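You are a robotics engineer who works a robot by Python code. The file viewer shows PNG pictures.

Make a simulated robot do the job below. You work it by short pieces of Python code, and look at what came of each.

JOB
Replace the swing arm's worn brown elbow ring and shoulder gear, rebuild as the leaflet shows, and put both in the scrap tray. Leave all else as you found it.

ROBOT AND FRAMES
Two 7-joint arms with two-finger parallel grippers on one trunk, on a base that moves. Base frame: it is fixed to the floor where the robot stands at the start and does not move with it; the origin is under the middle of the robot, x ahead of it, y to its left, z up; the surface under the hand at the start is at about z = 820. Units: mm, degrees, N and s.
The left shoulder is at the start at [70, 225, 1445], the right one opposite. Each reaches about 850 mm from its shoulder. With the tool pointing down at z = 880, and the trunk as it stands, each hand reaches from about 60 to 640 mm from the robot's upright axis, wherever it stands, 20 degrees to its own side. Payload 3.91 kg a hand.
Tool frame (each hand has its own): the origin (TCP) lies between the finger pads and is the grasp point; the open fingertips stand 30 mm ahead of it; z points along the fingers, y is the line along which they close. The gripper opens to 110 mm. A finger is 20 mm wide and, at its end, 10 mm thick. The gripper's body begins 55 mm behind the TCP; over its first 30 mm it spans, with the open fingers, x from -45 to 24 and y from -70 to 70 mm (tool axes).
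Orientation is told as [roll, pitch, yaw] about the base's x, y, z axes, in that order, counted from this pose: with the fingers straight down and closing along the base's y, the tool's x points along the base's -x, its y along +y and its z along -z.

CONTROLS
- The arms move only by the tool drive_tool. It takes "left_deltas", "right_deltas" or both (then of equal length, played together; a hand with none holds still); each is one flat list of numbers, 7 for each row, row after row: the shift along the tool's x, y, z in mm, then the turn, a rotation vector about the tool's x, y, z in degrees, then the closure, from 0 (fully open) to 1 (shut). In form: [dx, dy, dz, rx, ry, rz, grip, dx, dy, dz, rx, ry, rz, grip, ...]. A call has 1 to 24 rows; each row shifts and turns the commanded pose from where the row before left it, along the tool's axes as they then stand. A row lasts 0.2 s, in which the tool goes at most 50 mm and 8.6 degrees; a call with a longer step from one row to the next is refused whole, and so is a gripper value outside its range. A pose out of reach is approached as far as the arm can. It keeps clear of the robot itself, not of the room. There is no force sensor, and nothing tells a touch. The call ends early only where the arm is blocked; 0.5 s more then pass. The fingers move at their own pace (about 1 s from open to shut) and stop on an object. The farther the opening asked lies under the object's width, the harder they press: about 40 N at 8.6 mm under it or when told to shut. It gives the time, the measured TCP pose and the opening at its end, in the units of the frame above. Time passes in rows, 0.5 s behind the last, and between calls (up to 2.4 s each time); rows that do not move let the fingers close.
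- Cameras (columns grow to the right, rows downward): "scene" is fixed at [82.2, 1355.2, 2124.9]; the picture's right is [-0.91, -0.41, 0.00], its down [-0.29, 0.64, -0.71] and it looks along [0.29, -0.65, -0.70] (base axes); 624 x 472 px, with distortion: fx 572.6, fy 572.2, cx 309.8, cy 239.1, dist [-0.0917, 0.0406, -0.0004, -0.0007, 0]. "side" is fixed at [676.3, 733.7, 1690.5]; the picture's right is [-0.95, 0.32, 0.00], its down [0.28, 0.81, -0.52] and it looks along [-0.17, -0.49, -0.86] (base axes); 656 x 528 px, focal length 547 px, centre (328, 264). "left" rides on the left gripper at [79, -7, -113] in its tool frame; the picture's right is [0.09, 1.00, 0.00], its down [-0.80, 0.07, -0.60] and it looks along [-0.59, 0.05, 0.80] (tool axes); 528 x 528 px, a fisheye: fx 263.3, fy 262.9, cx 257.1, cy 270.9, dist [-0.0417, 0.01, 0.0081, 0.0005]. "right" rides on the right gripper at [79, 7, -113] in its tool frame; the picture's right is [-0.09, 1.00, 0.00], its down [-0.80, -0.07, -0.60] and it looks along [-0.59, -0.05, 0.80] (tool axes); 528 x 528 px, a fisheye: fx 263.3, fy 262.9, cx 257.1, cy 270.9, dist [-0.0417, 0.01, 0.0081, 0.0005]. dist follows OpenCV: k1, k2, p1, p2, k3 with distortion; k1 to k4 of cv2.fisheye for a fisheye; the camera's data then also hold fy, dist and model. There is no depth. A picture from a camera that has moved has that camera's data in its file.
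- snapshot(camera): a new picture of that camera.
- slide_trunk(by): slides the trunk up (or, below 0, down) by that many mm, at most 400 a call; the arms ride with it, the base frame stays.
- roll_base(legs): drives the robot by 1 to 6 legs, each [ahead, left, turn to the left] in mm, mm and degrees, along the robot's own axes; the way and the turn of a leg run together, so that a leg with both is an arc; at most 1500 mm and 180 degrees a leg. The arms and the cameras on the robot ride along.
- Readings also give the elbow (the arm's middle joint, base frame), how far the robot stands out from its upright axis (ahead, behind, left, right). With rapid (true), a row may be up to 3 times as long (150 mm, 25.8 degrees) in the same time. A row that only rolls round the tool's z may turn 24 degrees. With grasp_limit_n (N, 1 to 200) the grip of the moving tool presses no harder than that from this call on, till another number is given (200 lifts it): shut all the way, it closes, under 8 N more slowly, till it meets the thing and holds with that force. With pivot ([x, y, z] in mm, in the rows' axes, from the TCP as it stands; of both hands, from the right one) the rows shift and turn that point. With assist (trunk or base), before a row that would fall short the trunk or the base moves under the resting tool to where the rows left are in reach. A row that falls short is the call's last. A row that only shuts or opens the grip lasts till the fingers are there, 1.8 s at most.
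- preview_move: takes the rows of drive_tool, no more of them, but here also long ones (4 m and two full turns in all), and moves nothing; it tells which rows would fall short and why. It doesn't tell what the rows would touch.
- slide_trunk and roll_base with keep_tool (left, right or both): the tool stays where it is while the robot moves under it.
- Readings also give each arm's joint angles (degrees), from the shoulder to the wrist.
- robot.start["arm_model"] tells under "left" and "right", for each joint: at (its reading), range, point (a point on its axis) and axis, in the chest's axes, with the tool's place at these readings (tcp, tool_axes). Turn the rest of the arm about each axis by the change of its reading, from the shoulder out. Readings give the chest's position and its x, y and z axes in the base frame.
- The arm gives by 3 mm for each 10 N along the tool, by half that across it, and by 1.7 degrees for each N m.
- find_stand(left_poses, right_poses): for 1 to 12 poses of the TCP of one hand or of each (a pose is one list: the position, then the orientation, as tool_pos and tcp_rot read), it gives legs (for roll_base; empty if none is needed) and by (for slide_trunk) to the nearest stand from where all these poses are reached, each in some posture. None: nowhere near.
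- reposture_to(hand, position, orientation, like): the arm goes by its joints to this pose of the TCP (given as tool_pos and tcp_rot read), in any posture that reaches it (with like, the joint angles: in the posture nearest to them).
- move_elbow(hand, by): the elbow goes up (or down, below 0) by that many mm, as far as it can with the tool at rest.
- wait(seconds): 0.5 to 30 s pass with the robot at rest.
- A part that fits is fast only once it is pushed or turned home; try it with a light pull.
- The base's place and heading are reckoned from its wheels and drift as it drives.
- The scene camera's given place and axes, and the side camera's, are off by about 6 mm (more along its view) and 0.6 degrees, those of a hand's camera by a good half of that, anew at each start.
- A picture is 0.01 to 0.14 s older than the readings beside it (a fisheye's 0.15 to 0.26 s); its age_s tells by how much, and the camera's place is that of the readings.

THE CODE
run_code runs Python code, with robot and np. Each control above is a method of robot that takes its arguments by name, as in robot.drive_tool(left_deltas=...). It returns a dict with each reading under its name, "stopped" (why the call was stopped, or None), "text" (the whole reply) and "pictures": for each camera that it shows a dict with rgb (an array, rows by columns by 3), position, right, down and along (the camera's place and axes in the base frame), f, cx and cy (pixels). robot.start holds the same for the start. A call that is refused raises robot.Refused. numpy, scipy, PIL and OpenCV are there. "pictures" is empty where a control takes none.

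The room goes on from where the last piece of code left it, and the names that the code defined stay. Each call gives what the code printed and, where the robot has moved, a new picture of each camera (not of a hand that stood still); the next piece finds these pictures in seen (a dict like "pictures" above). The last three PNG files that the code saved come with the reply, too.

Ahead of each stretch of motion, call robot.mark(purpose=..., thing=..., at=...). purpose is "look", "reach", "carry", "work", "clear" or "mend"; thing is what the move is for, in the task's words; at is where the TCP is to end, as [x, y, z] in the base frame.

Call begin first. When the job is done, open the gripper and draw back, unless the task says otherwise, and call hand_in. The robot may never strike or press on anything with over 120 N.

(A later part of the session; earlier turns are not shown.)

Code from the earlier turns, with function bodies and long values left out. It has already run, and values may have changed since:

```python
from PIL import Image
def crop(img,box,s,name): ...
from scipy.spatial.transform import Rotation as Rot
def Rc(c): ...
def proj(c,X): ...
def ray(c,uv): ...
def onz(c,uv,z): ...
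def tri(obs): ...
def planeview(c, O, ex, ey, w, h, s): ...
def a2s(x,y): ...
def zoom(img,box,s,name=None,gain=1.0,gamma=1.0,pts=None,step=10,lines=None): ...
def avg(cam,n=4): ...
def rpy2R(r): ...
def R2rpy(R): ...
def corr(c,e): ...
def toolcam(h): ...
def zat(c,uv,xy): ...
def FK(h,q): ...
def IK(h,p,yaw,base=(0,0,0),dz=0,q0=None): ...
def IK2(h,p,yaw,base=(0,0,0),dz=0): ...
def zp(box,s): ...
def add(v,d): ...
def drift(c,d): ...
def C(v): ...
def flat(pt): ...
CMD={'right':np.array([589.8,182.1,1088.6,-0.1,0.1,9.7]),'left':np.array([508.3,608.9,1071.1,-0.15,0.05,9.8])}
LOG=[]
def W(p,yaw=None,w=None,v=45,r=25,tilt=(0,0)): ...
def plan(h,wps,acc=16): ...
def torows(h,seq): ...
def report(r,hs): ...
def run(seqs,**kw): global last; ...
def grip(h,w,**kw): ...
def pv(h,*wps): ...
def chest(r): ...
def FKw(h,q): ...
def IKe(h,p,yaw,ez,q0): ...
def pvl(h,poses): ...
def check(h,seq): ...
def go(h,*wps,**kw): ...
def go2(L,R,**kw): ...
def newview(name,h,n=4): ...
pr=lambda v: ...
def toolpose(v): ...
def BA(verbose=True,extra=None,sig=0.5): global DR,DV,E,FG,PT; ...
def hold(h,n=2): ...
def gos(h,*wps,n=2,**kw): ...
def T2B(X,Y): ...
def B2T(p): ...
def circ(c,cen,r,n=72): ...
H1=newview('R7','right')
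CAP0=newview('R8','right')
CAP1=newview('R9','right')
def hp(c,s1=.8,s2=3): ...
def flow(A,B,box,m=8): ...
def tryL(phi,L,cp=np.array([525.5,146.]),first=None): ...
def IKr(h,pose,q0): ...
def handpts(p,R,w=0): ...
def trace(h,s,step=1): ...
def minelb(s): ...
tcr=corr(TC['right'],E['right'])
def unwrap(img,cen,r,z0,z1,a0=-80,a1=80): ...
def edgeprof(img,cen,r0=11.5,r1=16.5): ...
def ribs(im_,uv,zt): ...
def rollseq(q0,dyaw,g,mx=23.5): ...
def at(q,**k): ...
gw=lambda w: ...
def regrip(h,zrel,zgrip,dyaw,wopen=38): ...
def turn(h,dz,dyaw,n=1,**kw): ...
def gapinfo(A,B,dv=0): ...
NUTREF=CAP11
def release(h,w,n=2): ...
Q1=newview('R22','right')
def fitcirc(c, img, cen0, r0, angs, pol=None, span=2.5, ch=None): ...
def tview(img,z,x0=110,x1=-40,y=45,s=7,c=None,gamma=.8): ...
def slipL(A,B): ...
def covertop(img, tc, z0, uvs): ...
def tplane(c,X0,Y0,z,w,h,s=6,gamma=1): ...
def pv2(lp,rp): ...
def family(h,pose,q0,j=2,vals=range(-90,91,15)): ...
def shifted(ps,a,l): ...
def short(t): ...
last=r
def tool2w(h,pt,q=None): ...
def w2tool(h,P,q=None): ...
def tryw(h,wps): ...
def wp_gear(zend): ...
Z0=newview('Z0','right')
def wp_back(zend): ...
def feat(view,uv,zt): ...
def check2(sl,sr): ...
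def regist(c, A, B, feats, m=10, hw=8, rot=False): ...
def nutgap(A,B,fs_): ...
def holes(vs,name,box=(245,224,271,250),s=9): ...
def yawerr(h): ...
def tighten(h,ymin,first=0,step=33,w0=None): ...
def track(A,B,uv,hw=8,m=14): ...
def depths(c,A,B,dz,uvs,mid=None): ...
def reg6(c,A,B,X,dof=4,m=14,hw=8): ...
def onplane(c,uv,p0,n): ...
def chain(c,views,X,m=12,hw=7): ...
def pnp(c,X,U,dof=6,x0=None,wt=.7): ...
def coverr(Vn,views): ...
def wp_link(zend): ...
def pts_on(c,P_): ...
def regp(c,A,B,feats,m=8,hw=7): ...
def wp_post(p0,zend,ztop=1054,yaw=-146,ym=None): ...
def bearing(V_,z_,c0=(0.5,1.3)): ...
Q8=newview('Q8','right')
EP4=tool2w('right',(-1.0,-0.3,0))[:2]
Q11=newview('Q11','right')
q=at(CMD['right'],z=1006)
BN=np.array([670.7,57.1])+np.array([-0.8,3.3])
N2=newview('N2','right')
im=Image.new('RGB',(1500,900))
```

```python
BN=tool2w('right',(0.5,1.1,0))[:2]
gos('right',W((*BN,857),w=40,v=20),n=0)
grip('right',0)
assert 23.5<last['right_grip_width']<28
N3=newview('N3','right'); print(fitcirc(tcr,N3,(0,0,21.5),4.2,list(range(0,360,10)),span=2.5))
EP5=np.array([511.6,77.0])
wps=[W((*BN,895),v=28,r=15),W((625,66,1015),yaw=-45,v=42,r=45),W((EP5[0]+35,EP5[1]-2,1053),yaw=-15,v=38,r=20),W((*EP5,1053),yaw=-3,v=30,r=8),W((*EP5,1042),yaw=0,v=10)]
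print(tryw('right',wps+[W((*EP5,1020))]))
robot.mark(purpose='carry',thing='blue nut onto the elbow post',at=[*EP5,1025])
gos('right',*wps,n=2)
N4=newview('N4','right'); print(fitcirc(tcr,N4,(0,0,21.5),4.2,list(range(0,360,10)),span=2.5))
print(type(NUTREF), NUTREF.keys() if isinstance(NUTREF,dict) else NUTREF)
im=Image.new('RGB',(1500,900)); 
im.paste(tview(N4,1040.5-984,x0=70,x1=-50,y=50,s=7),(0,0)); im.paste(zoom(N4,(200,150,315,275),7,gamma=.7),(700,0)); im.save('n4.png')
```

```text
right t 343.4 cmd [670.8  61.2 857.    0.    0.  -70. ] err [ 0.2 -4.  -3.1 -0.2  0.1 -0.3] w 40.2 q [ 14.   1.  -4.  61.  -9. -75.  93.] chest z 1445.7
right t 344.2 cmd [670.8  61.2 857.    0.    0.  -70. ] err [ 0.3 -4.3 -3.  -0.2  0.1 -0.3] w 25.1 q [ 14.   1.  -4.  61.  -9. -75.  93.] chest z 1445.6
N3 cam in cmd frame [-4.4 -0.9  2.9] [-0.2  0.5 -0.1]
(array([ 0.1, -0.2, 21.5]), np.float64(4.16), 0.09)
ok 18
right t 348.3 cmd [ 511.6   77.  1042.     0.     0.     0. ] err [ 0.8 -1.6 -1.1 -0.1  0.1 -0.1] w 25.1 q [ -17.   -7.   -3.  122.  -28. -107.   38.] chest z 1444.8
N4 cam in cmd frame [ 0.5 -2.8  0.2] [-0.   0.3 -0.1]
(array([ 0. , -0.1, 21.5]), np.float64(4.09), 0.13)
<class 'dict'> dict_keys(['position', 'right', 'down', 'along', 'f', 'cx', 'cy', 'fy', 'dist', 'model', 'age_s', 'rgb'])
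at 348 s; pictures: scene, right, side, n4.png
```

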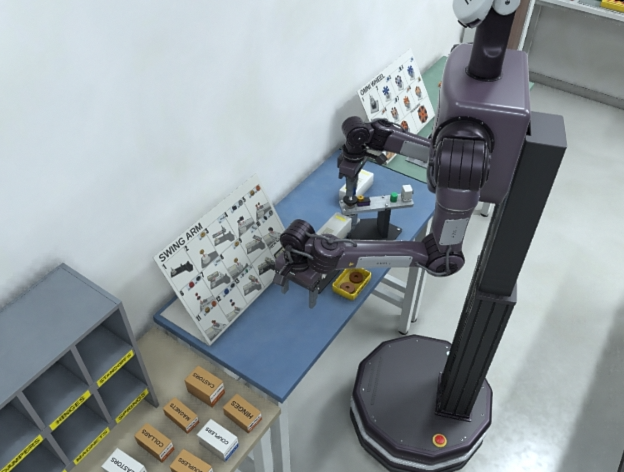

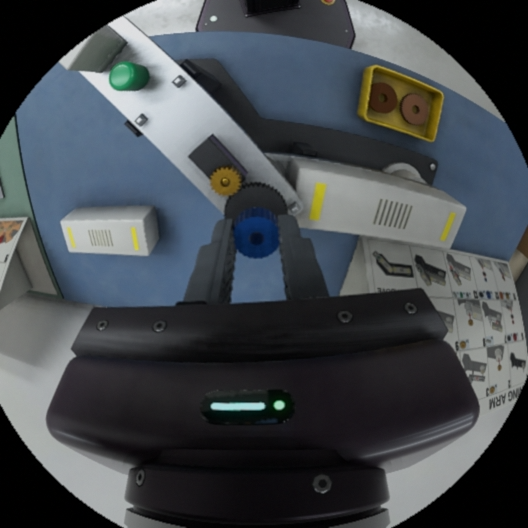

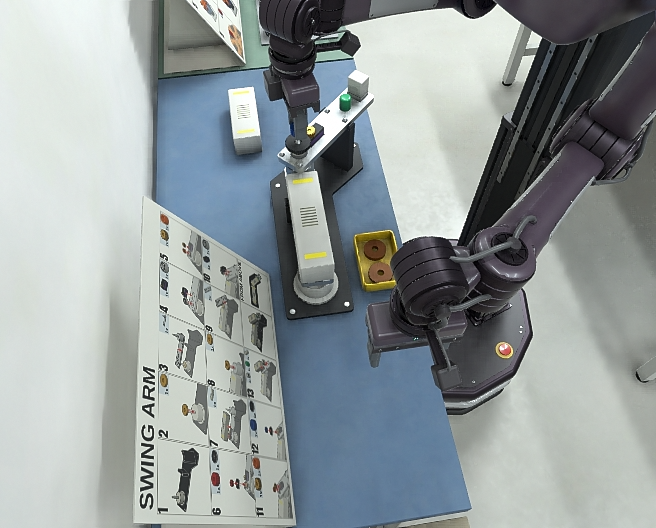

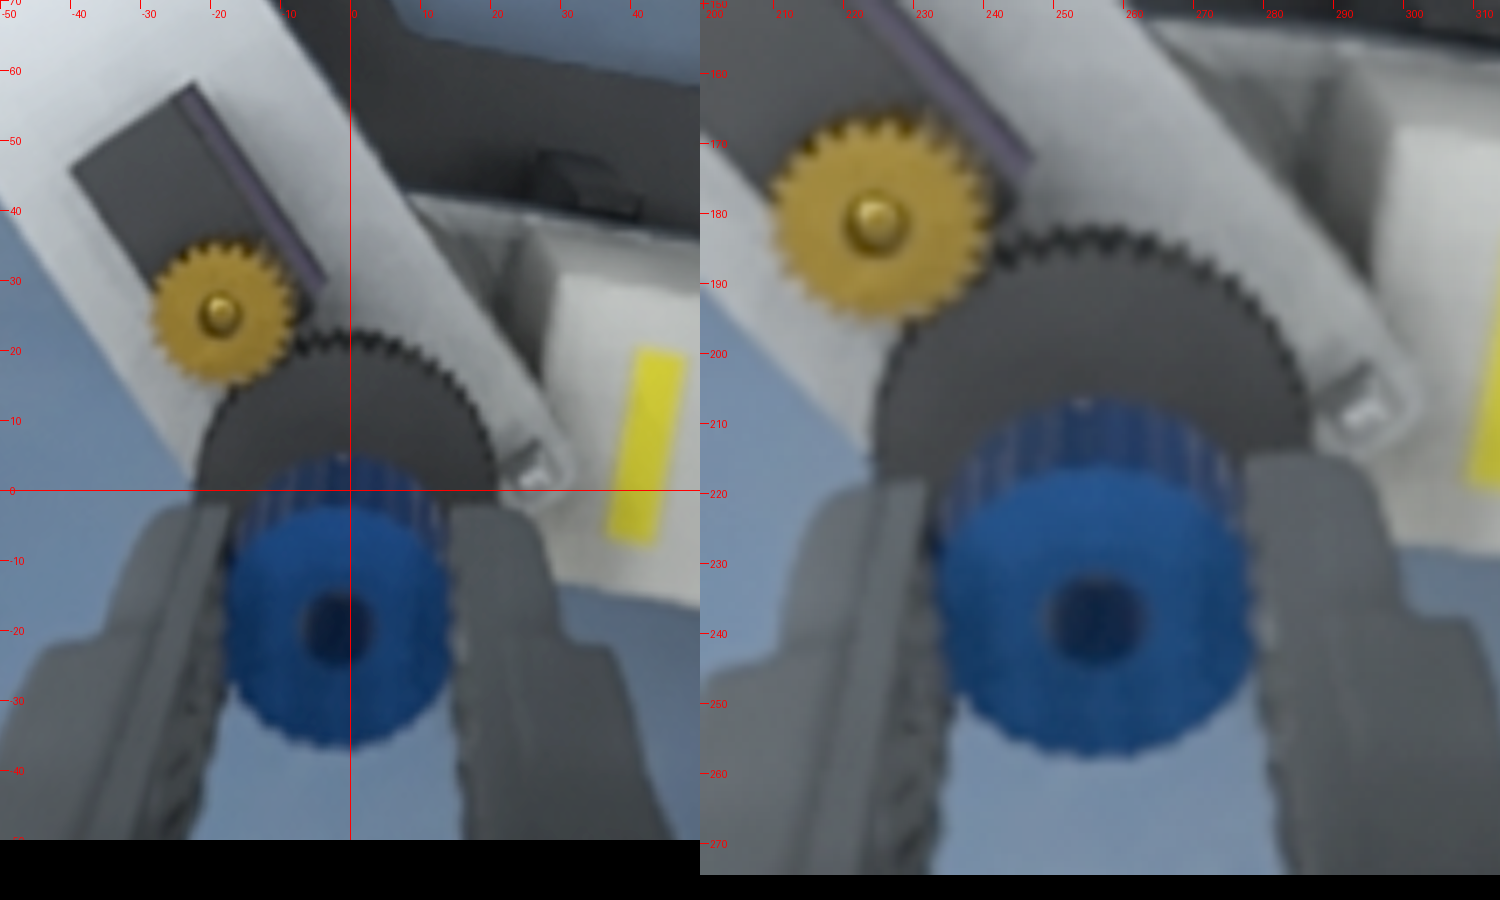

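```python
def topimg(V_,z_,rot=0,s=5,x0=60,x1=-10,y=50):
    c=dict(tcr); c['rgb']=V_['rgb']; Rz=Rot.from_euler('z',rot,degrees=True).as_matrix()
    return {'rgb':planeview(c,Rz@np.array([x0,-y,z_]),Rz@np.array([0,1,0]),Rz@np.array([-1,0,0]),2*y,x0-x1,s)}
print(fitcirc(tcr,NUTREF,(0,0,23),4.2,list(range(0,360,10)),span=2.5),fitcirc(tcr,NUTREF,(0,0,23),13.6,list(range(100,261,5)),span=2.5))
for zr in (41,42.3):
    A_=topimg(NUTREF,zr,rot=8); B_=topimg(N4,zr+14.2)
    print(zr,'pinion',np.array(flow(A_,B_,(110,125,205,220),m=15)[0])/5,'gear',np.array(flow(A_,B_,(230,175,350,270),m=15)[0])/5,'motor',np.array(flow(A_,B_,(40,40,130,110),m=15)[0])/5)
Image.fromarray(np.hstack([A_['rgb'],B_['rgb']])).resize((1500,525),Image.BICUBIC).save('n4.png')
```

```text
(array([-1.5, -0.3, 23. ]), np.float64(4.13), 0.17) (array([-2.2, -0.3, 23. ]), np.float64(13.36), 0.11)
41 pinion [ 0.9 -1. ] gear [0.6 2.3] motor [ 2.9 -0.6]
42.3 pinion [ 3.  -0.4] gear [0.6 2.2] motor [ 2.8 -0.5]
at 348 s; pictures: n4.png
```

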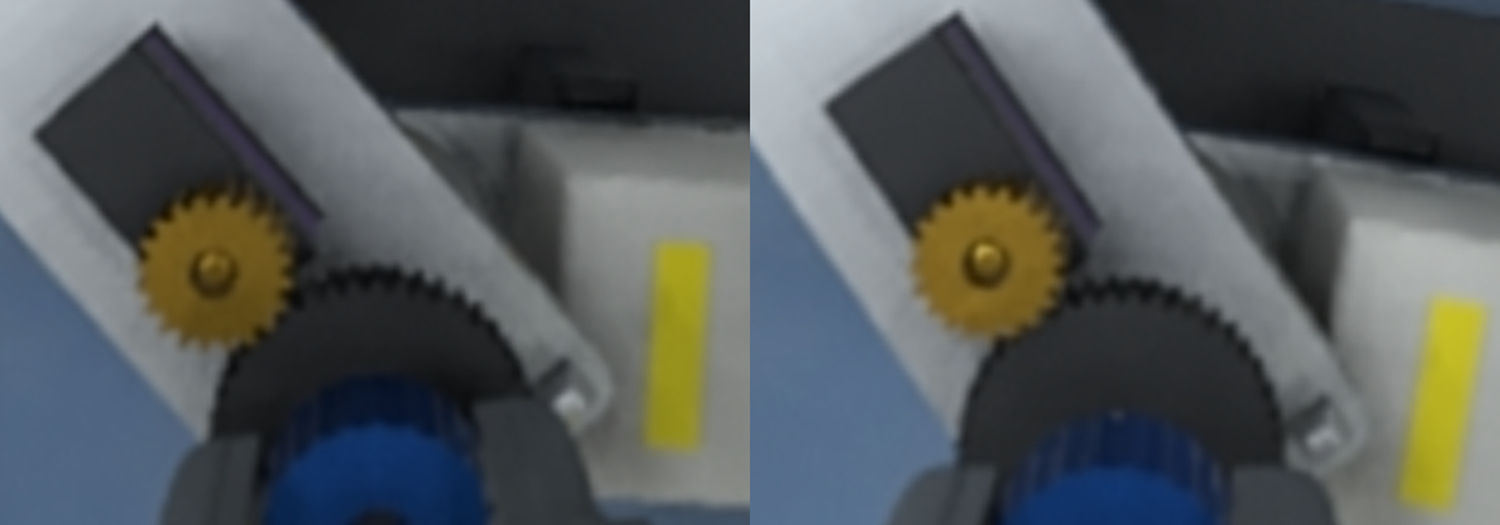

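```python
best=[]
for zr in (39.5,41,42.3,43.5):
    A_=topimg(NUTREF,zr,rot=2.5); B_=topimg(N4,56.5)
    print(zr,'pinion',np.array(flow(A_,B_,(115,130,205,220),m=15)[0])/5,'gear',np.array(flow(A_,B_,(230,180,350,260),m=15)[0])/5,'motor',np.array(flow(A_,B_,(40,40,130,110),m=15)[0])/5)
for z_ in (55,56.5,58): print(fitcirc(tcr,N4,(0,-.5,z_),21.3,list(range(-88,-58,2))+list(range(-15,88,2)),span=2))
print(fitcirc(tcr,NUTREF,(0,-.5,42.3),21.3,list(range(-70,-58,2))+list(range(-15,70,2)),span=3))
for z_ in (19,20,21.5): print(fitcirc(tcr,NUTREF,(0,0,z_),13.6,list(range(100,261,5)),span=2.5),fitcirc(tcr,N4,(0,0,z_),13.6,list(range(100,261,5)),span=2.5))
```

```text
39.5 pinion [0.2 1.6] gear [-1.   2.2] motor [0.3 1. ]
41 pinion [0.5 1.1] gear [-1.   1.7] motor [0.8 0.8]
42.3 pinion [0.7 0.7] gear [-1.1  1.3] motor [1.1 0.5]
43.5 pinion [0.9 0.3] gear [-1.2  0.9] motor [1.5 0.3]
(array([ 1.3, -0.5, 55. ]), np.float64(21.48), 0.08)
(array([ 1.1, -0.6, 56.5]), np.float64(21.54), 0.14)
(array([ 0.6, -0.6, 58. ]), np.float64(21.7), 0.18)
(array([ 1.9,  0.1, 42.3]), np.float64(21.9), 0.09)
(array([ 0.3, -0. , 19. ]), np.float64(13.04), 0.1) (array([ 1.2,  0. , 19. ]), np.float64(13.05), 0.12)
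(array([-0.2, -0.1, 20. ]), np.float64(13.23), 0.17) (array([ 0.6, -0.1, 20. ]), np.float64(13.21), 0.08)
(array([-1. , -0.2, 21.5]), np.float64(13.41), 0.19) (array([-0.2, -0.2, 21.5]), np.float64(13.33), 0.14)
at 348 s; pictures: none, as the robot has not moved
```

```python
angs=list(range(-88,-58,2))+list(range(-15,88,2))
for V_,z_ in ((Q8,49),(Z0,50)):
    print(fitcirc(tcr,V_,(0,0,z_),21.6,angs,span=2.5),fitcirc(tcr,V_,(0,0,z_),6.1,list(range(0,360,10)),span=2))
def silh(V_,z_,cx=0,cy=0):
    c=dict(tcr); c['rgb']=V_['rgb']
    a=planeview(c,(32,cy-3,z_),(0,1,0),(-1,0,0),10,20,10).astype(float).mean((1,2))
    return a[::4].round().astype(int)
print(np.arange(32,12,-.4).round(1)); print(silh(Q8,49)); print(silh(N4,56.5))
im=Image.new('RGB',(1500,700)); im.paste(tview(Q8,49,x0=35,x1=-10,y=25,s=15,gamma=.6),(0,0)); im.paste(tview(N4,56.5,x0=35,x1=-10,y=25,s=15,gamma=.6),(750,0)); im.save('n4.png')
```

```text
(array([-0.6,  0.3, 49. ]), np.float64(22.34), 0.36) (array([ 0.4,  0.2, 49. ]), np.float64(5.99), 0.09)
(array([-0.7,  0.1, 50. ]), np.float64(22.06), 0.36) (array([-0.5,  0.4, 50. ]), np.float64(6.06), 0.14)
[32.  31.6 31.2 30.8 30.4 30.  29.6 29.2 28.8 28.4 28.  27.6 27.2 26.8
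 26.4 26.  25.6 25.2 24.8 24.4 24.  23.6 23.2 22.8 22.4 22.  21.6 21.2
 20.8 20.4 20.  19.6 19.2 18.8 18.4 18.  17.6 17.2 16.8 16.4 16.  15.6
 15.2 14.8 14.4 14.  13.6 13.2 12.8 12.4]
[143 141 139 137 134 131 127 122 117 111 106 100  95  90  86  82  78  74
  69  62  53  45  37  35  39  49  60  72  83  93  98 100 100  99  99  99
  99  99  99  99 100 100 100 100 100 100 100 100 100 101]
[120 118 116 114 112 110 109 108 107 106 105 103 101  99  97  95  94  94
  93  93  91  87  78  65  52  40  31  29  29  33  37  42  45  47  49  49
  49  48  48  48  47  47  47  47  47  46  46  45  45  45]
at 348 s; pictures: n4.png
```

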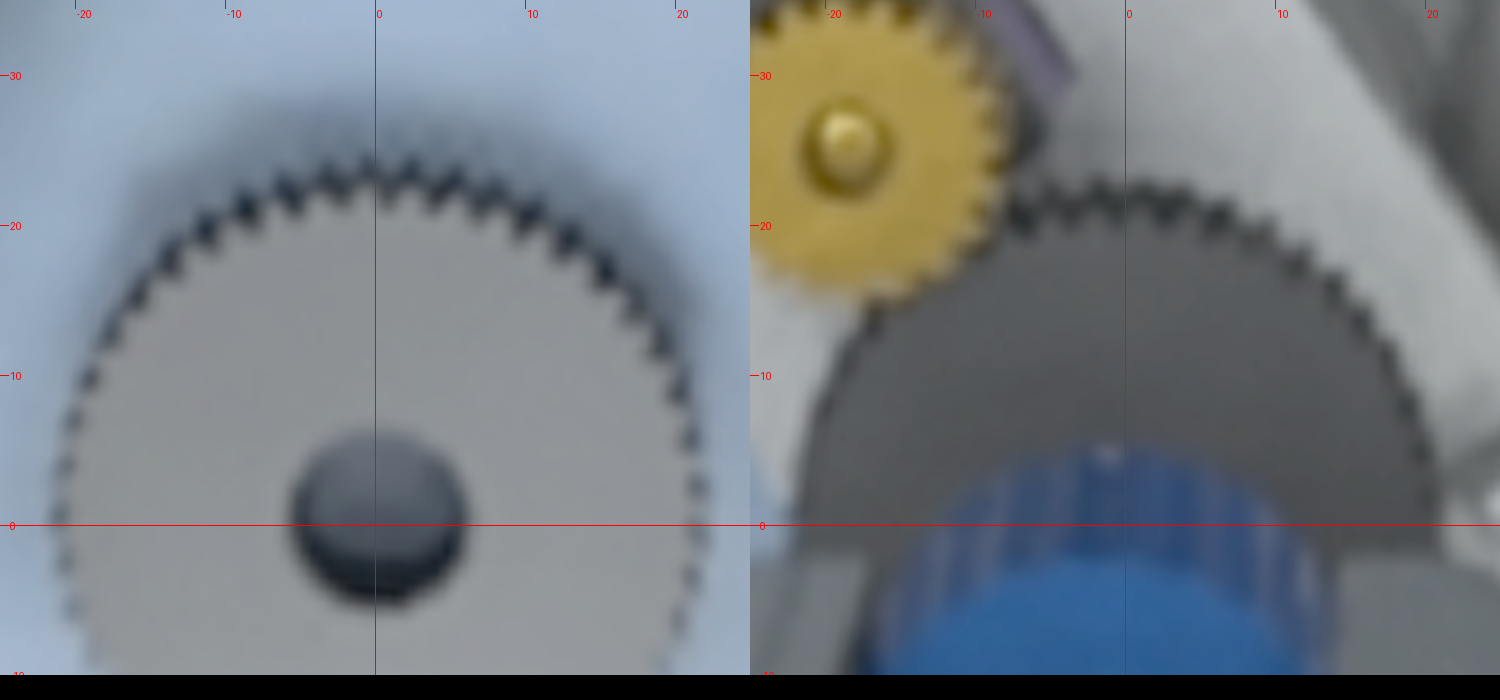

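```python
EP5=tool2w('right',(-1.0,-0.3,0))[:2]; print(EP5)
gos('right',W((*EP5,1039),v=4,r=.5),W((*EP5,1027.5),v=3.5),n=2)
N5=newview('N5','right'); print(fitcirc(tcr,N5,(0,0,21.5),13.6,list(range(100,261,5)),span=2.5))
im=Image.new('RGB',(1500,900)); 
im.paste(zoom(NUTREF,(200,150,315,275),6.5,gamma=.7),(0,0)); im.paste(zoom(N5,(200,150,315,275),6.5,gamma=.7),(750,0)); im.save('n4.png')
```

```text
[512.6  76.7]
right t 349.8 cmd [ 512.6   76.7 1027.5    0.     0.     0. ] err [ 1.9 -1.3 -2.2 -0.1  0.1 -0.1] w 25.1 q [ -17.   -6.   -4.  120.  -28. -104.   38.] chest z 1444.8
N5 cam in cmd frame [-1.  -1.6  0.8] [ 0.   0.1 -0.1]
(array([ 0.1, -0.3, 21.5]), np.float64(13.63), 0.17)
at 350 s; pictures: scene, right, side, n4.png
```

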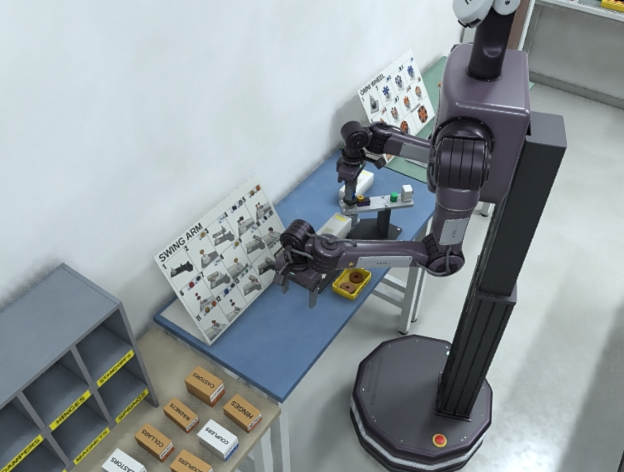

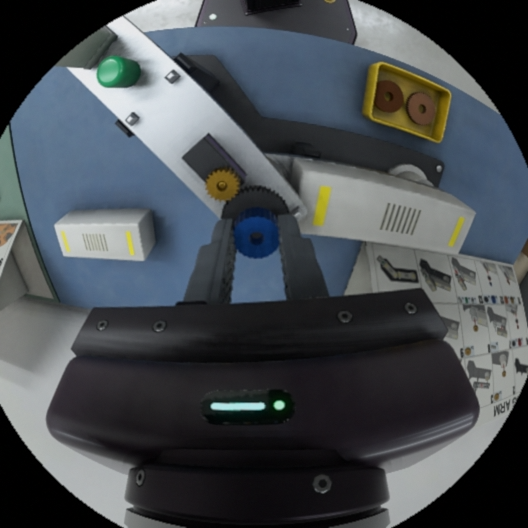

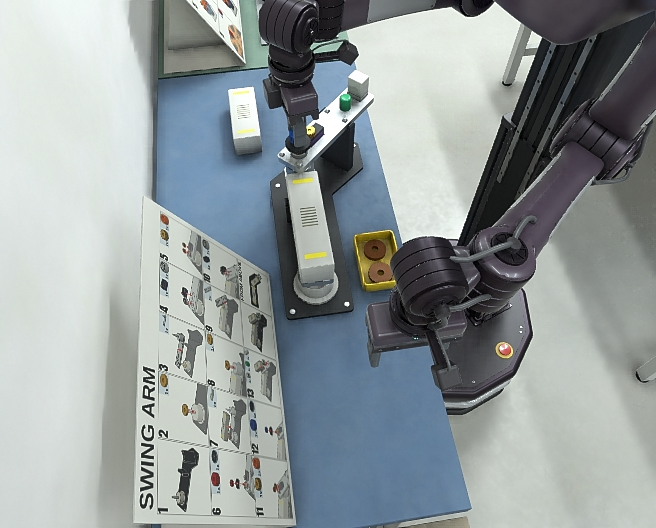

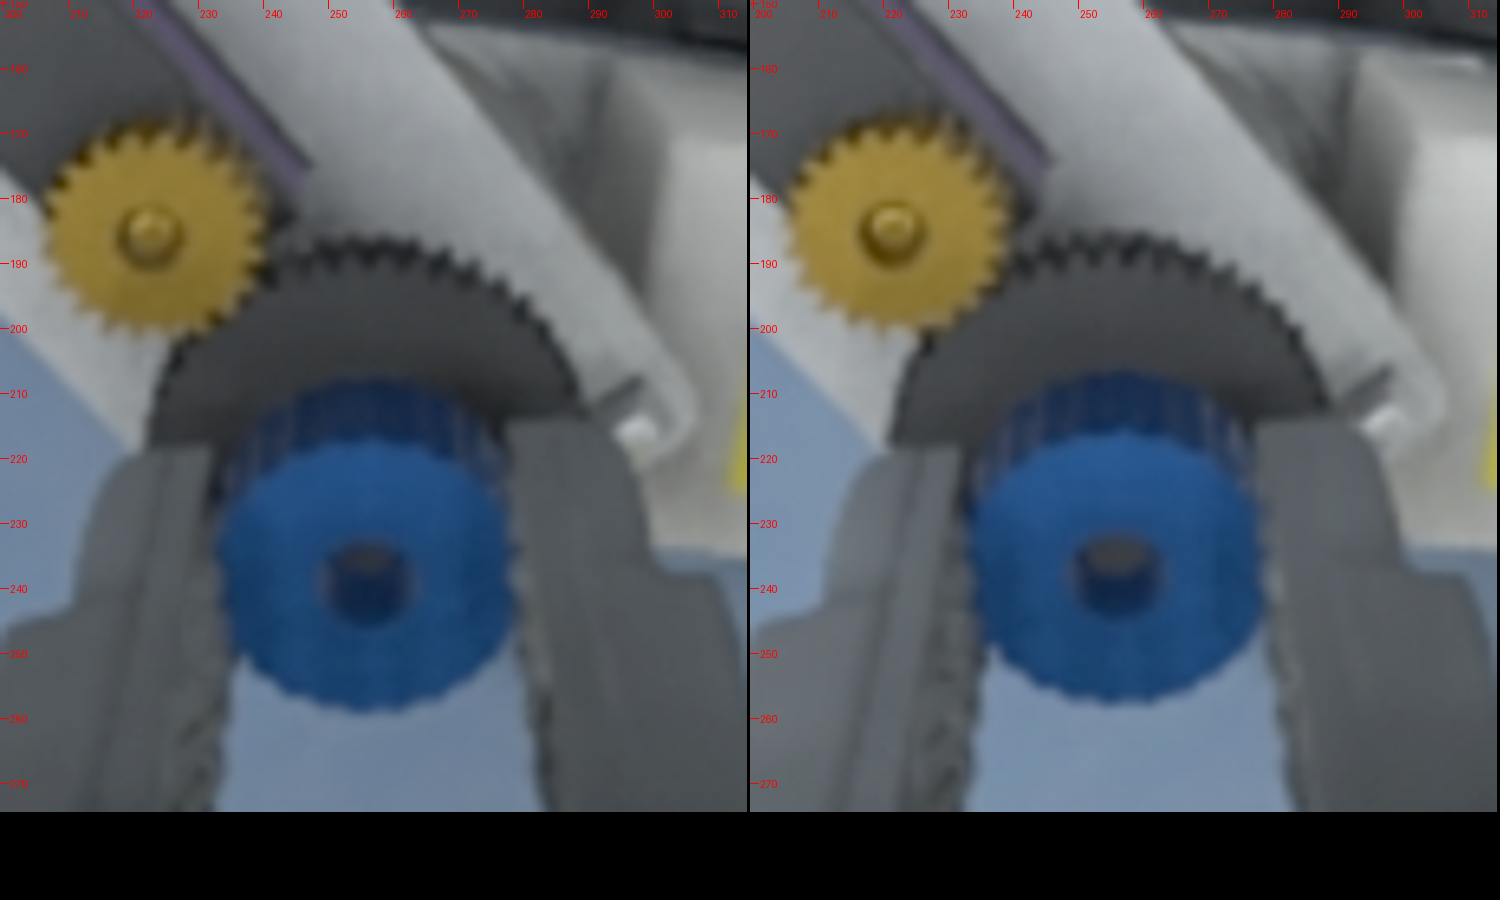

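```python
robot.mark(purpose='work',thing='blue nut (screw on)',at=[*EP5,1020])
turn('right',-3.5,-180,n=0)
regrip('right',1024,1024,180)
N6=newview('N6','right')
turn('right',-0.7,-180,n=0)
regrip('right',1023.3,1023.3,180)
N7=newview('N7','right')
holes([NUTREF,N5,N6,N7],'holes.png',box=(240,222,272,254),s=10)
fsN=[(221,185,40),(211,137,49),(298,213,68),(172,76,68),(132,119,68)]
for V_ in (N6,N7):
    s=regist(tcr,N5,V_,fsN); print(flow(N5,V_,(238,246,274,262),m=5),flow(N5,V_,(240,204,272,224),m=5))
```

```text
right t 352.3 cmd [ 512.6   76.7 1024.     0.     0.  -180. ] err [-0.5 -1.7 -0.5 -0.1 -0.2  0. ] w 25.1 q [  -2.   23.  -39.  116.   61. -109.  172.] chest z 1445.1
right t 355.8 cmd [ 512.6   76.7 1024.     0.     0.     0. ] err [ 2.7 -1.2 -1.6 -0.2  0.   0. ] w 25.1 q [ -16.    6.  -15.  120.    5. -103.   21.] chest z 1445.1
N6 cam in cmd frame [-1.5 -2.2  1.9] [0.  0.1 0.2]
right t 358.2 cmd [ 512.6   76.7 1023.3    0.     0.  -180. ] err [ 0.  -1.  -0.8 -0.2 -0.3 -0.1] w 25.1 q [  -2.   23.  -40.  116.   62. -109.  172.] chest z 1444.7
right t 361.7 cmd [ 512.6   76.7 1023.3    0.     0.     0. ] err [ 2.7 -1.9 -0.8  0.   0.5  0. ] w 25.1 q [ -16.    6.  -16.  120.    6. -103.   20.] chest z 1444.7
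N7 cam in cmd frame [-2.3 -2.3  0.9] [-0.4  0.1  0.1]
   (221, 185) [0.01, 0.63] 0.96
   (211, 137) [-0.09, -0.45] 0.99
   (298, 213) [1.33, 1.36] 0.96
   (172, 76) [-0.34, -1.54] 0.99
   (132, 119) [-1.24, -0.95] 0.99
shift [ 0.6  0.6 -3.2] res [0.2 0.1 0.1 0.  0.1 0.4 0.4 0.1 0.1 0.3]
([-0.16, -0.29], 0.99) ([0.13, -0.49], 0.96)
   (221, 185) [-0.35, 1.46] 0.95
   (211, 137) [-0.67, 0.1] 0.99
   (298, 213) [1.09, 1.84] 0.94
   (172, 76) [-0.75, -0.87] 0.99
   (132, 119) [-1.62, -0.18] 0.99
shift [ 0.3  0.3 -3.5] res [0.1 0.1 0.2 0.2 0.  0.2 0.4 0.  0.1 0.2]
([-0.15, -0.49], 0.99) ([0.25, -0.68], 0.94)
at 362 s; pictures: scene, right, side, holes.png
```

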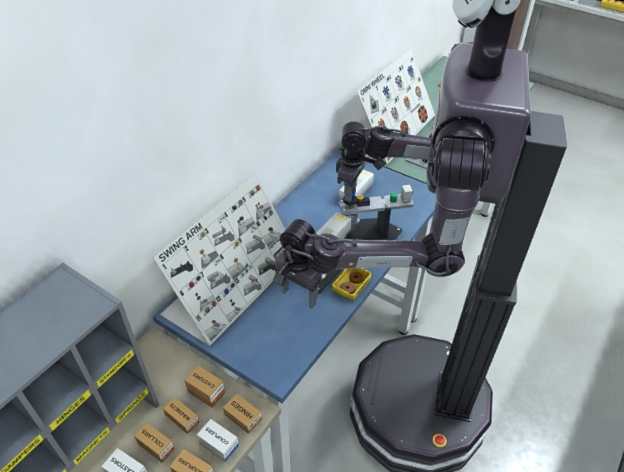

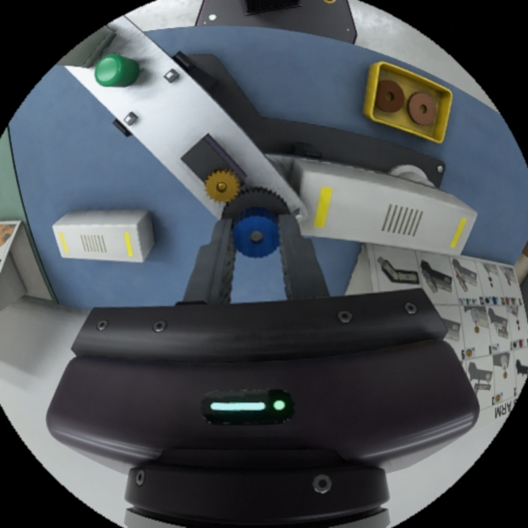

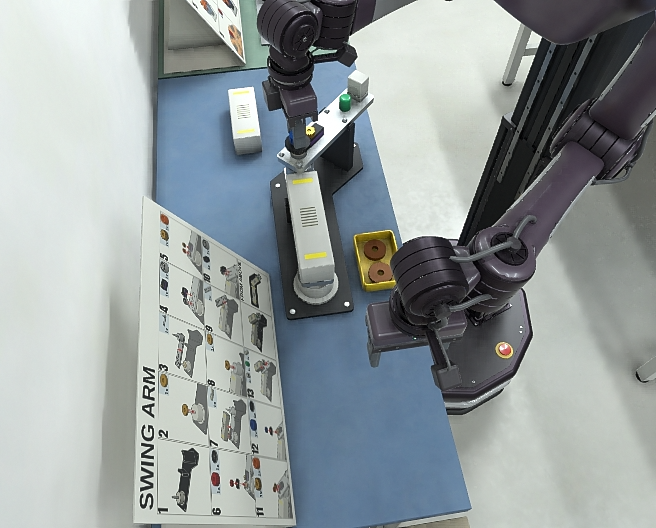

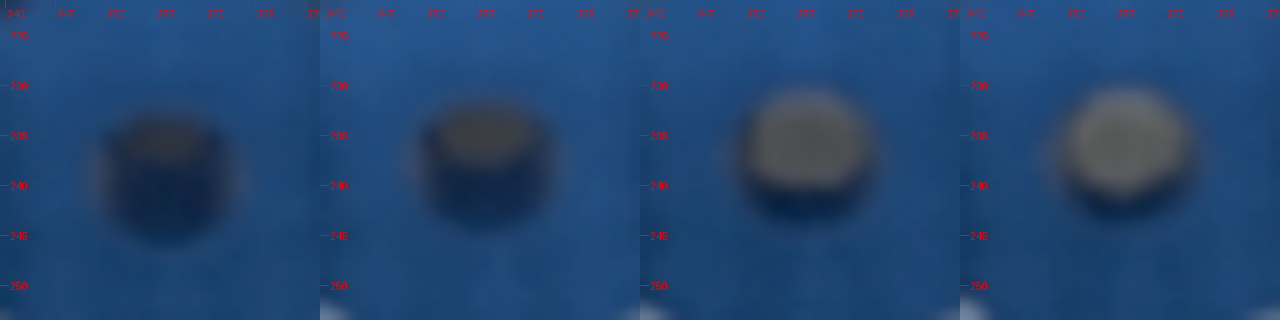

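```python
NV=[]
for i in range(5):
    turn('right',-0.65,-180,n=0)
    if yawerr('right')>0.9 or last['right_grip_width']>25.5: print('tight early'); break
    regrip('right',CMD['right'][2],CMD['right'][2],180)
    V_=newview('N%d'%(8+i),'right',n=3); NV.append(V_)
    if last['right_grip_width']>25.6: print('not on flats'); break
holes([N7]+NV,'holes.png',box=(242,224,270,252),s=9)
for V_ in NV[-1:]:
    s=regist(tcr,N5,V_,fsN); print(flow(N5,V_,(238,246,274,262),m=5),flow(N5,V_,(240,204,272,224),m=5))
im=Image.new('RGB',(1500,500))
for i,V_ in enumerate([H1,CAP0,CAP1]):
    try: im.paste(zoom(V_,(225,205,290,270),7.5,gamma=.7),(500*i,0))
    except Exception as e: print(e)
im.save('old.png')
```

```text
right t 364.3 cmd [ 512.6   76.7 1022.6    0.     0.  -180. ] err [-0.6 -0.7 -0.8  0.  -0.1 -0.7] w 25.1 q [  -1.   24.  -40.  116.   63. -109.  172.] chest z 1445.6
right t 367.8 cmd [ 512.6   76.7 1022.6    0.     0.     0. ] err [ 1.9 -1.9 -0.9 -0.2  0.4 -0.3] w 25.1 q [ -16.    6.  -16.  120.    7. -103.   20.] chest z 1445.1
N8 cam in cmd frame [-2.2 -0.9 -0.1] [-0.3  0.4 -0.1]
right t 370.3 cmd [ 512.6   76.7 1022.     0.     0.  -180. ] err [ 1.8 -1.4 -1.2 -0.1  0.  -0.3] w 25.1 q [  -1.   24.  -41.  116.   64. -109.  171.] chest z 1445.1
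right t 373.7 cmd [ 512.6   76.7 1022.     0.     0.     0. ] err [-0.4 -0.7 -1.5 -0.2  0.1 -0.1] w 25.1 q [ -16.    7.  -16.  119.    8. -103.   20.] chest z 1445.1
N9 cam in cmd frame [-2.  -2.9  1.5] [-0.1  0.2  0.1]
right t 376.1 cmd [ 512.6   76.7 1021.4    0.     0.  -180. ] err [ 1.  -2.1 -2.1 -0.1  0.1  0. ] w 25.1 q [  -1.   24.  -41.  115.   64. -109.  170.] chest z 1445.1
right t 379.6 cmd [ 512.6   76.7 1021.4    0.     0.     0. ] err [ 1.2 -1.1 -1.2 -0.3  0.   0.1] w 25.1 q [ -16.    7.  -16.  120.    8. -102.   20.] chest z 1445.1
N10 cam in cmd frame [-1.9 -3.2  1.1] [0.1 0.2 0.1]
right t 382.3 cmd [ 512.6   76.7 1020.7    0.     0.  -180. ] err [-0.1 -2.  -2.  -0.1  0.  -0.2] w 25.1 q [  -1.   24.  -41.  115.   64. -109.  170.] chest z 1445.1
right t 386.3 cmd [ 512.6   76.7 1020.7    0.     0.     0. ] err [ 0.  -1.5 -2.4 -0.2  0.2 -0.3] w 25.1 q [ -16.    7.  -17.  119.    8. -102.   20.] chest z 1445.1
N11 cam in cmd frame [-1.6 -1.4  1.1] [-0.1  0.3 -0.1]
right t 388.7 cmd [ 512.6   76.7 1020.1    0.     0.  -180. ] err [ 0.2 -3.6 -1.9 -0.2  0.  -0.1] w 25.1 q [  -1.   24.  -41.  115.   65. -108.  170.] chest z 1445.1
right t 392.2 cmd [ 512.6   76.7 1020.1    0.     0.     0. ] err [ 0.8 -0.9 -1.5 -0.2  0.2 -0.4] w 25.1 q [ -16.    7.  -17.  119.    8. -102.   20.] chest z 1445.1
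N12 cam in cmd frame [-1.  -1.4  0.9] [-0.2  0.4 -0. ]
   (221, 185) [-0.88, 4.84] 0.95
   (211, 137) [-1.36, 2.06] 0.99
   (298, 213) [2.11, 4.43] 0.89
   (172, 76) [-2.75, -0.21] 0.98
   (132, 119) [-3.96, 1.55] 0.99
shift [-0.5  0.4 -7.3] res [0.1 0.3 0.  0.2 0.2 0.3 0.  0.2 0.  0. ]
([-0.14, 0.79], 0.94) ([0.13, 0.57], 0.9)
at 392 s; pictures: scene, right, side, holes.png, old.png
```

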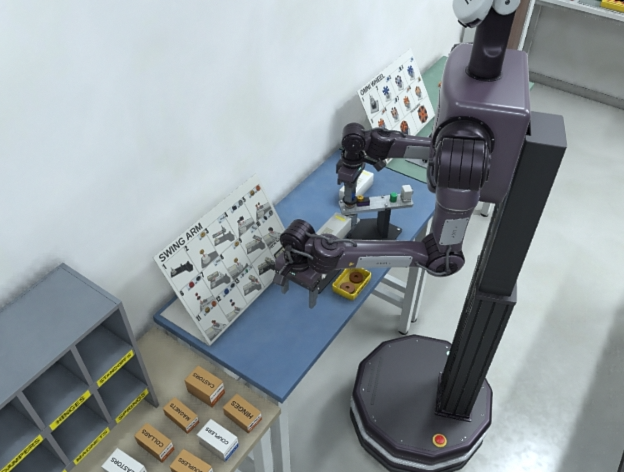

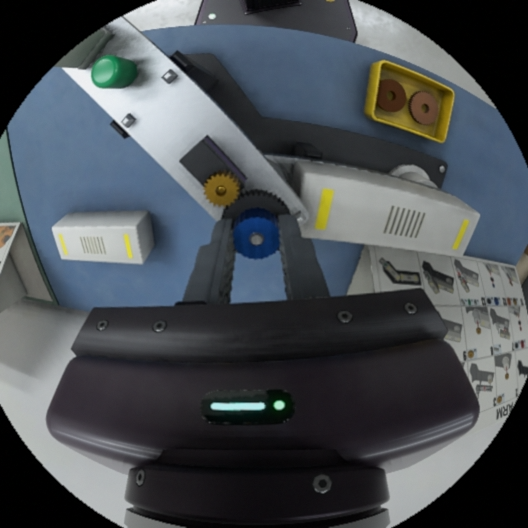

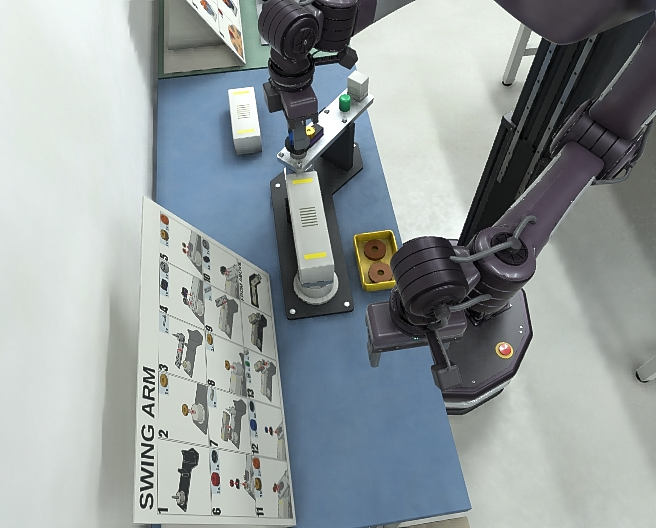

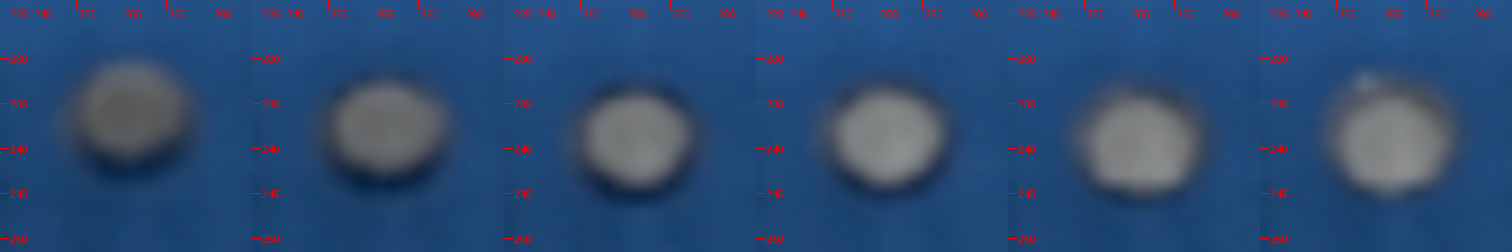

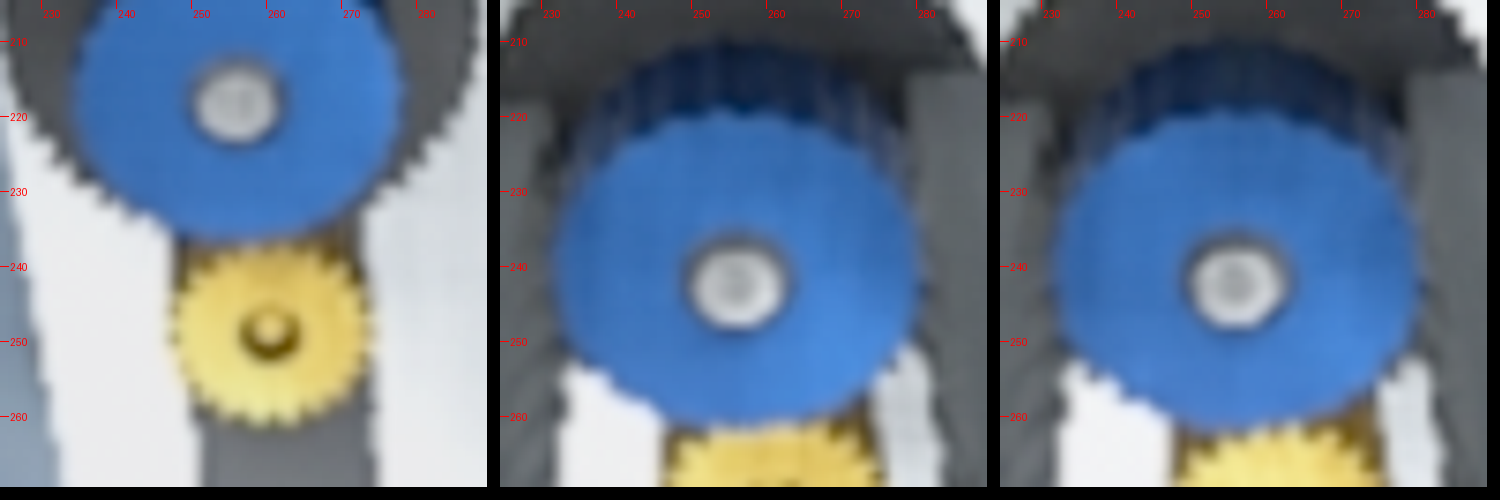

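```python
gos('right',W((None,None,1019.7),v=3),n=0)
ok_=tighten('right',-186,first=87)
N13=newview('N13','right'); zoom(N13,(205,180,310,290),8,'n13.png',gamma=.7); print(ok_)
```

```text
right t 392.5 cmd [ 512.6   76.7 1019.7    0.     0.     0. ] err [ 0.8 -0.9 -1.1 -0.2  0.2 -0.4] w 25.1 q [ -16.    7.  -17.  119.    8. -102.   20.] chest z 1445.1
right t 393.9 cmd [ 512.6   76.7 1019.7    0.     0.   -87. ] err [ 0.4 -2.1 -1.3 -0.2  0.2 -0.2] w 25.1 q [ -10.   16.  -28.  118.   38. -104.   90.] chest z 1445.1
right t 395.0 cmd [ 512.6   76.7 1019.7    0.     0.  -120. ] err [ 0.4 -2.  -1.3 -0.3  0.   0. ] w 25.1 q [  -7.   18.  -32.  117.   48. -106.  118.] chest z 1445.1
right t 396.1 cmd [ 512.6   76.7 1019.7    0.     0.  -153. ] err [ 0.2 -1.8 -1.5 -0.1  0.  -0.1] w 25.1 q [  -4.   21.  -37.  116.   58. -107.  146.] chest z 1445.1
right t 397.3 cmd [ 512.6   76.7 1019.7    0.     0.  -186. ] err [-0.2 -1.3 -0.6 -0.2 -0.1  0.8] w 25.2 q [   3.   26.  -46.  114.   73. -111.  171.] chest z 1444.4
N13 cam in cmd frame [-0.4  1.6  2.3] [ 0.2 -0.3  0.9]
False
at 397 s; pictures: scene, right, side, n13.png
```

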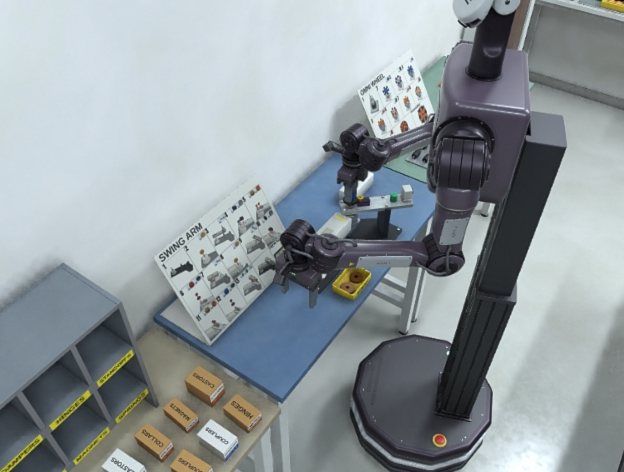

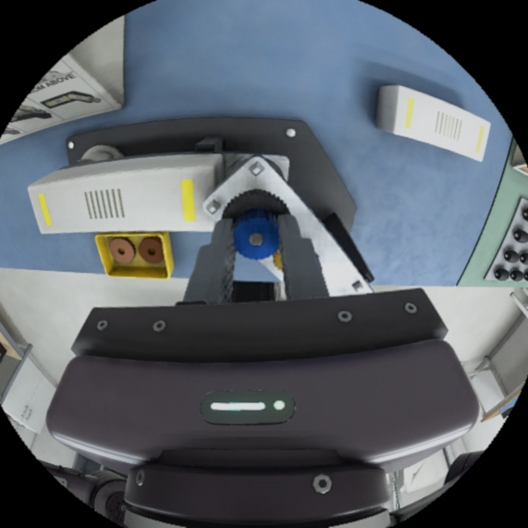

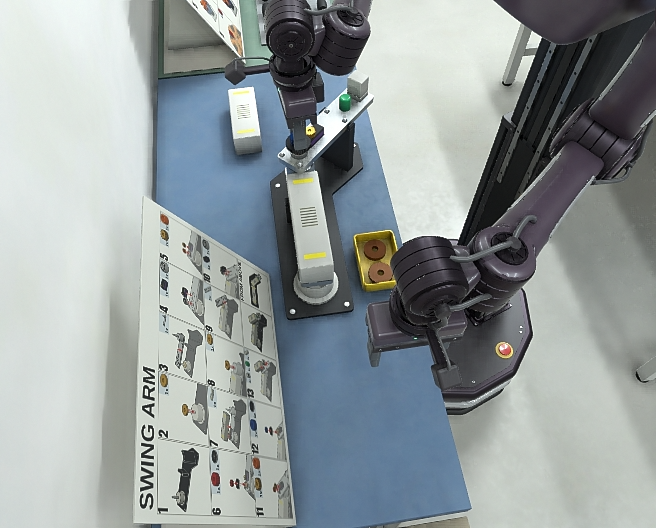

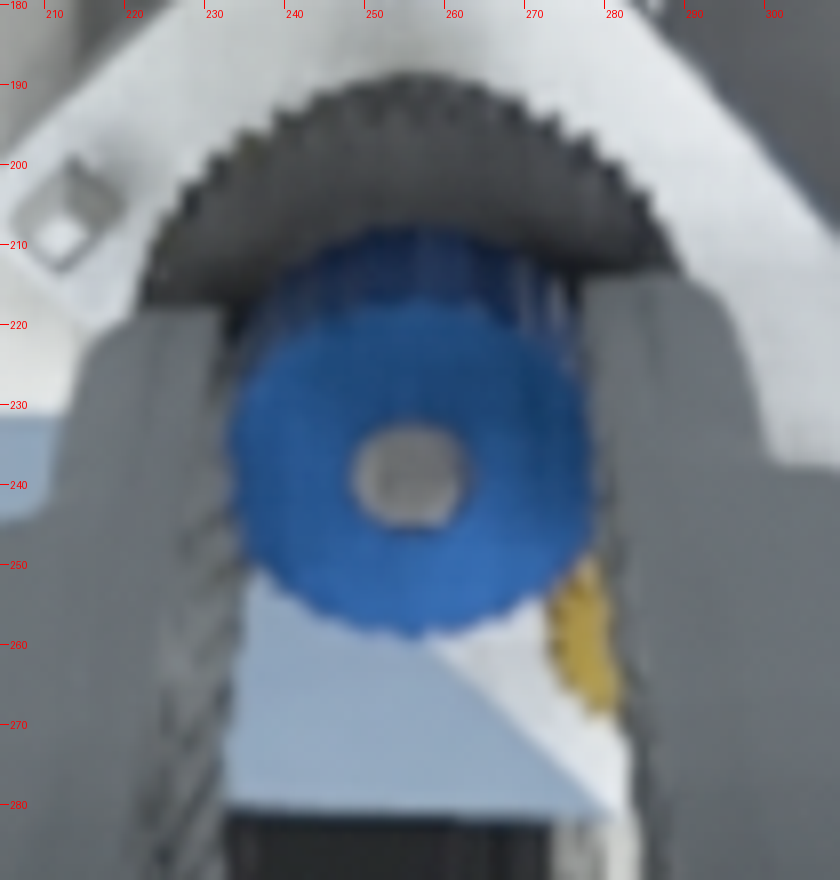

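```python
regrip('right',1019.7,1019.7,91)
s=rollseq(CMD['right'],-13,1.,mx=5); run({'right':s+[s[-1]]})
N14=newview('N14','right'); zoom(N14,(205,180,310,290),8,'n13.png',gamma=.7);
```

```text
right t 400.2 cmd [ 512.6   76.7 1019.7    0.     0.   -95. ] err [-1.1 -1.9 -2.5 -0.2  0.   0.3] w 25.1 q [  -8.   18.  -31.  117.   45. -105.   94.] chest z 1444.8
right t 401.3 cmd [ 512.6   76.7 1019.7    0.     0.  -108. ] err [ 0.1 -0.3 -0.7 -0.4  0.1  0.9] w 26.5 q [  -7.   18.  -33.  117.   48. -106.  105.] chest z 1444.8
N14 cam in cmd frame [-2.2  0.   0.4] [-0.1 -0.3  0.8]
at 401 s; pictures: scene, right, side, n13.png
```

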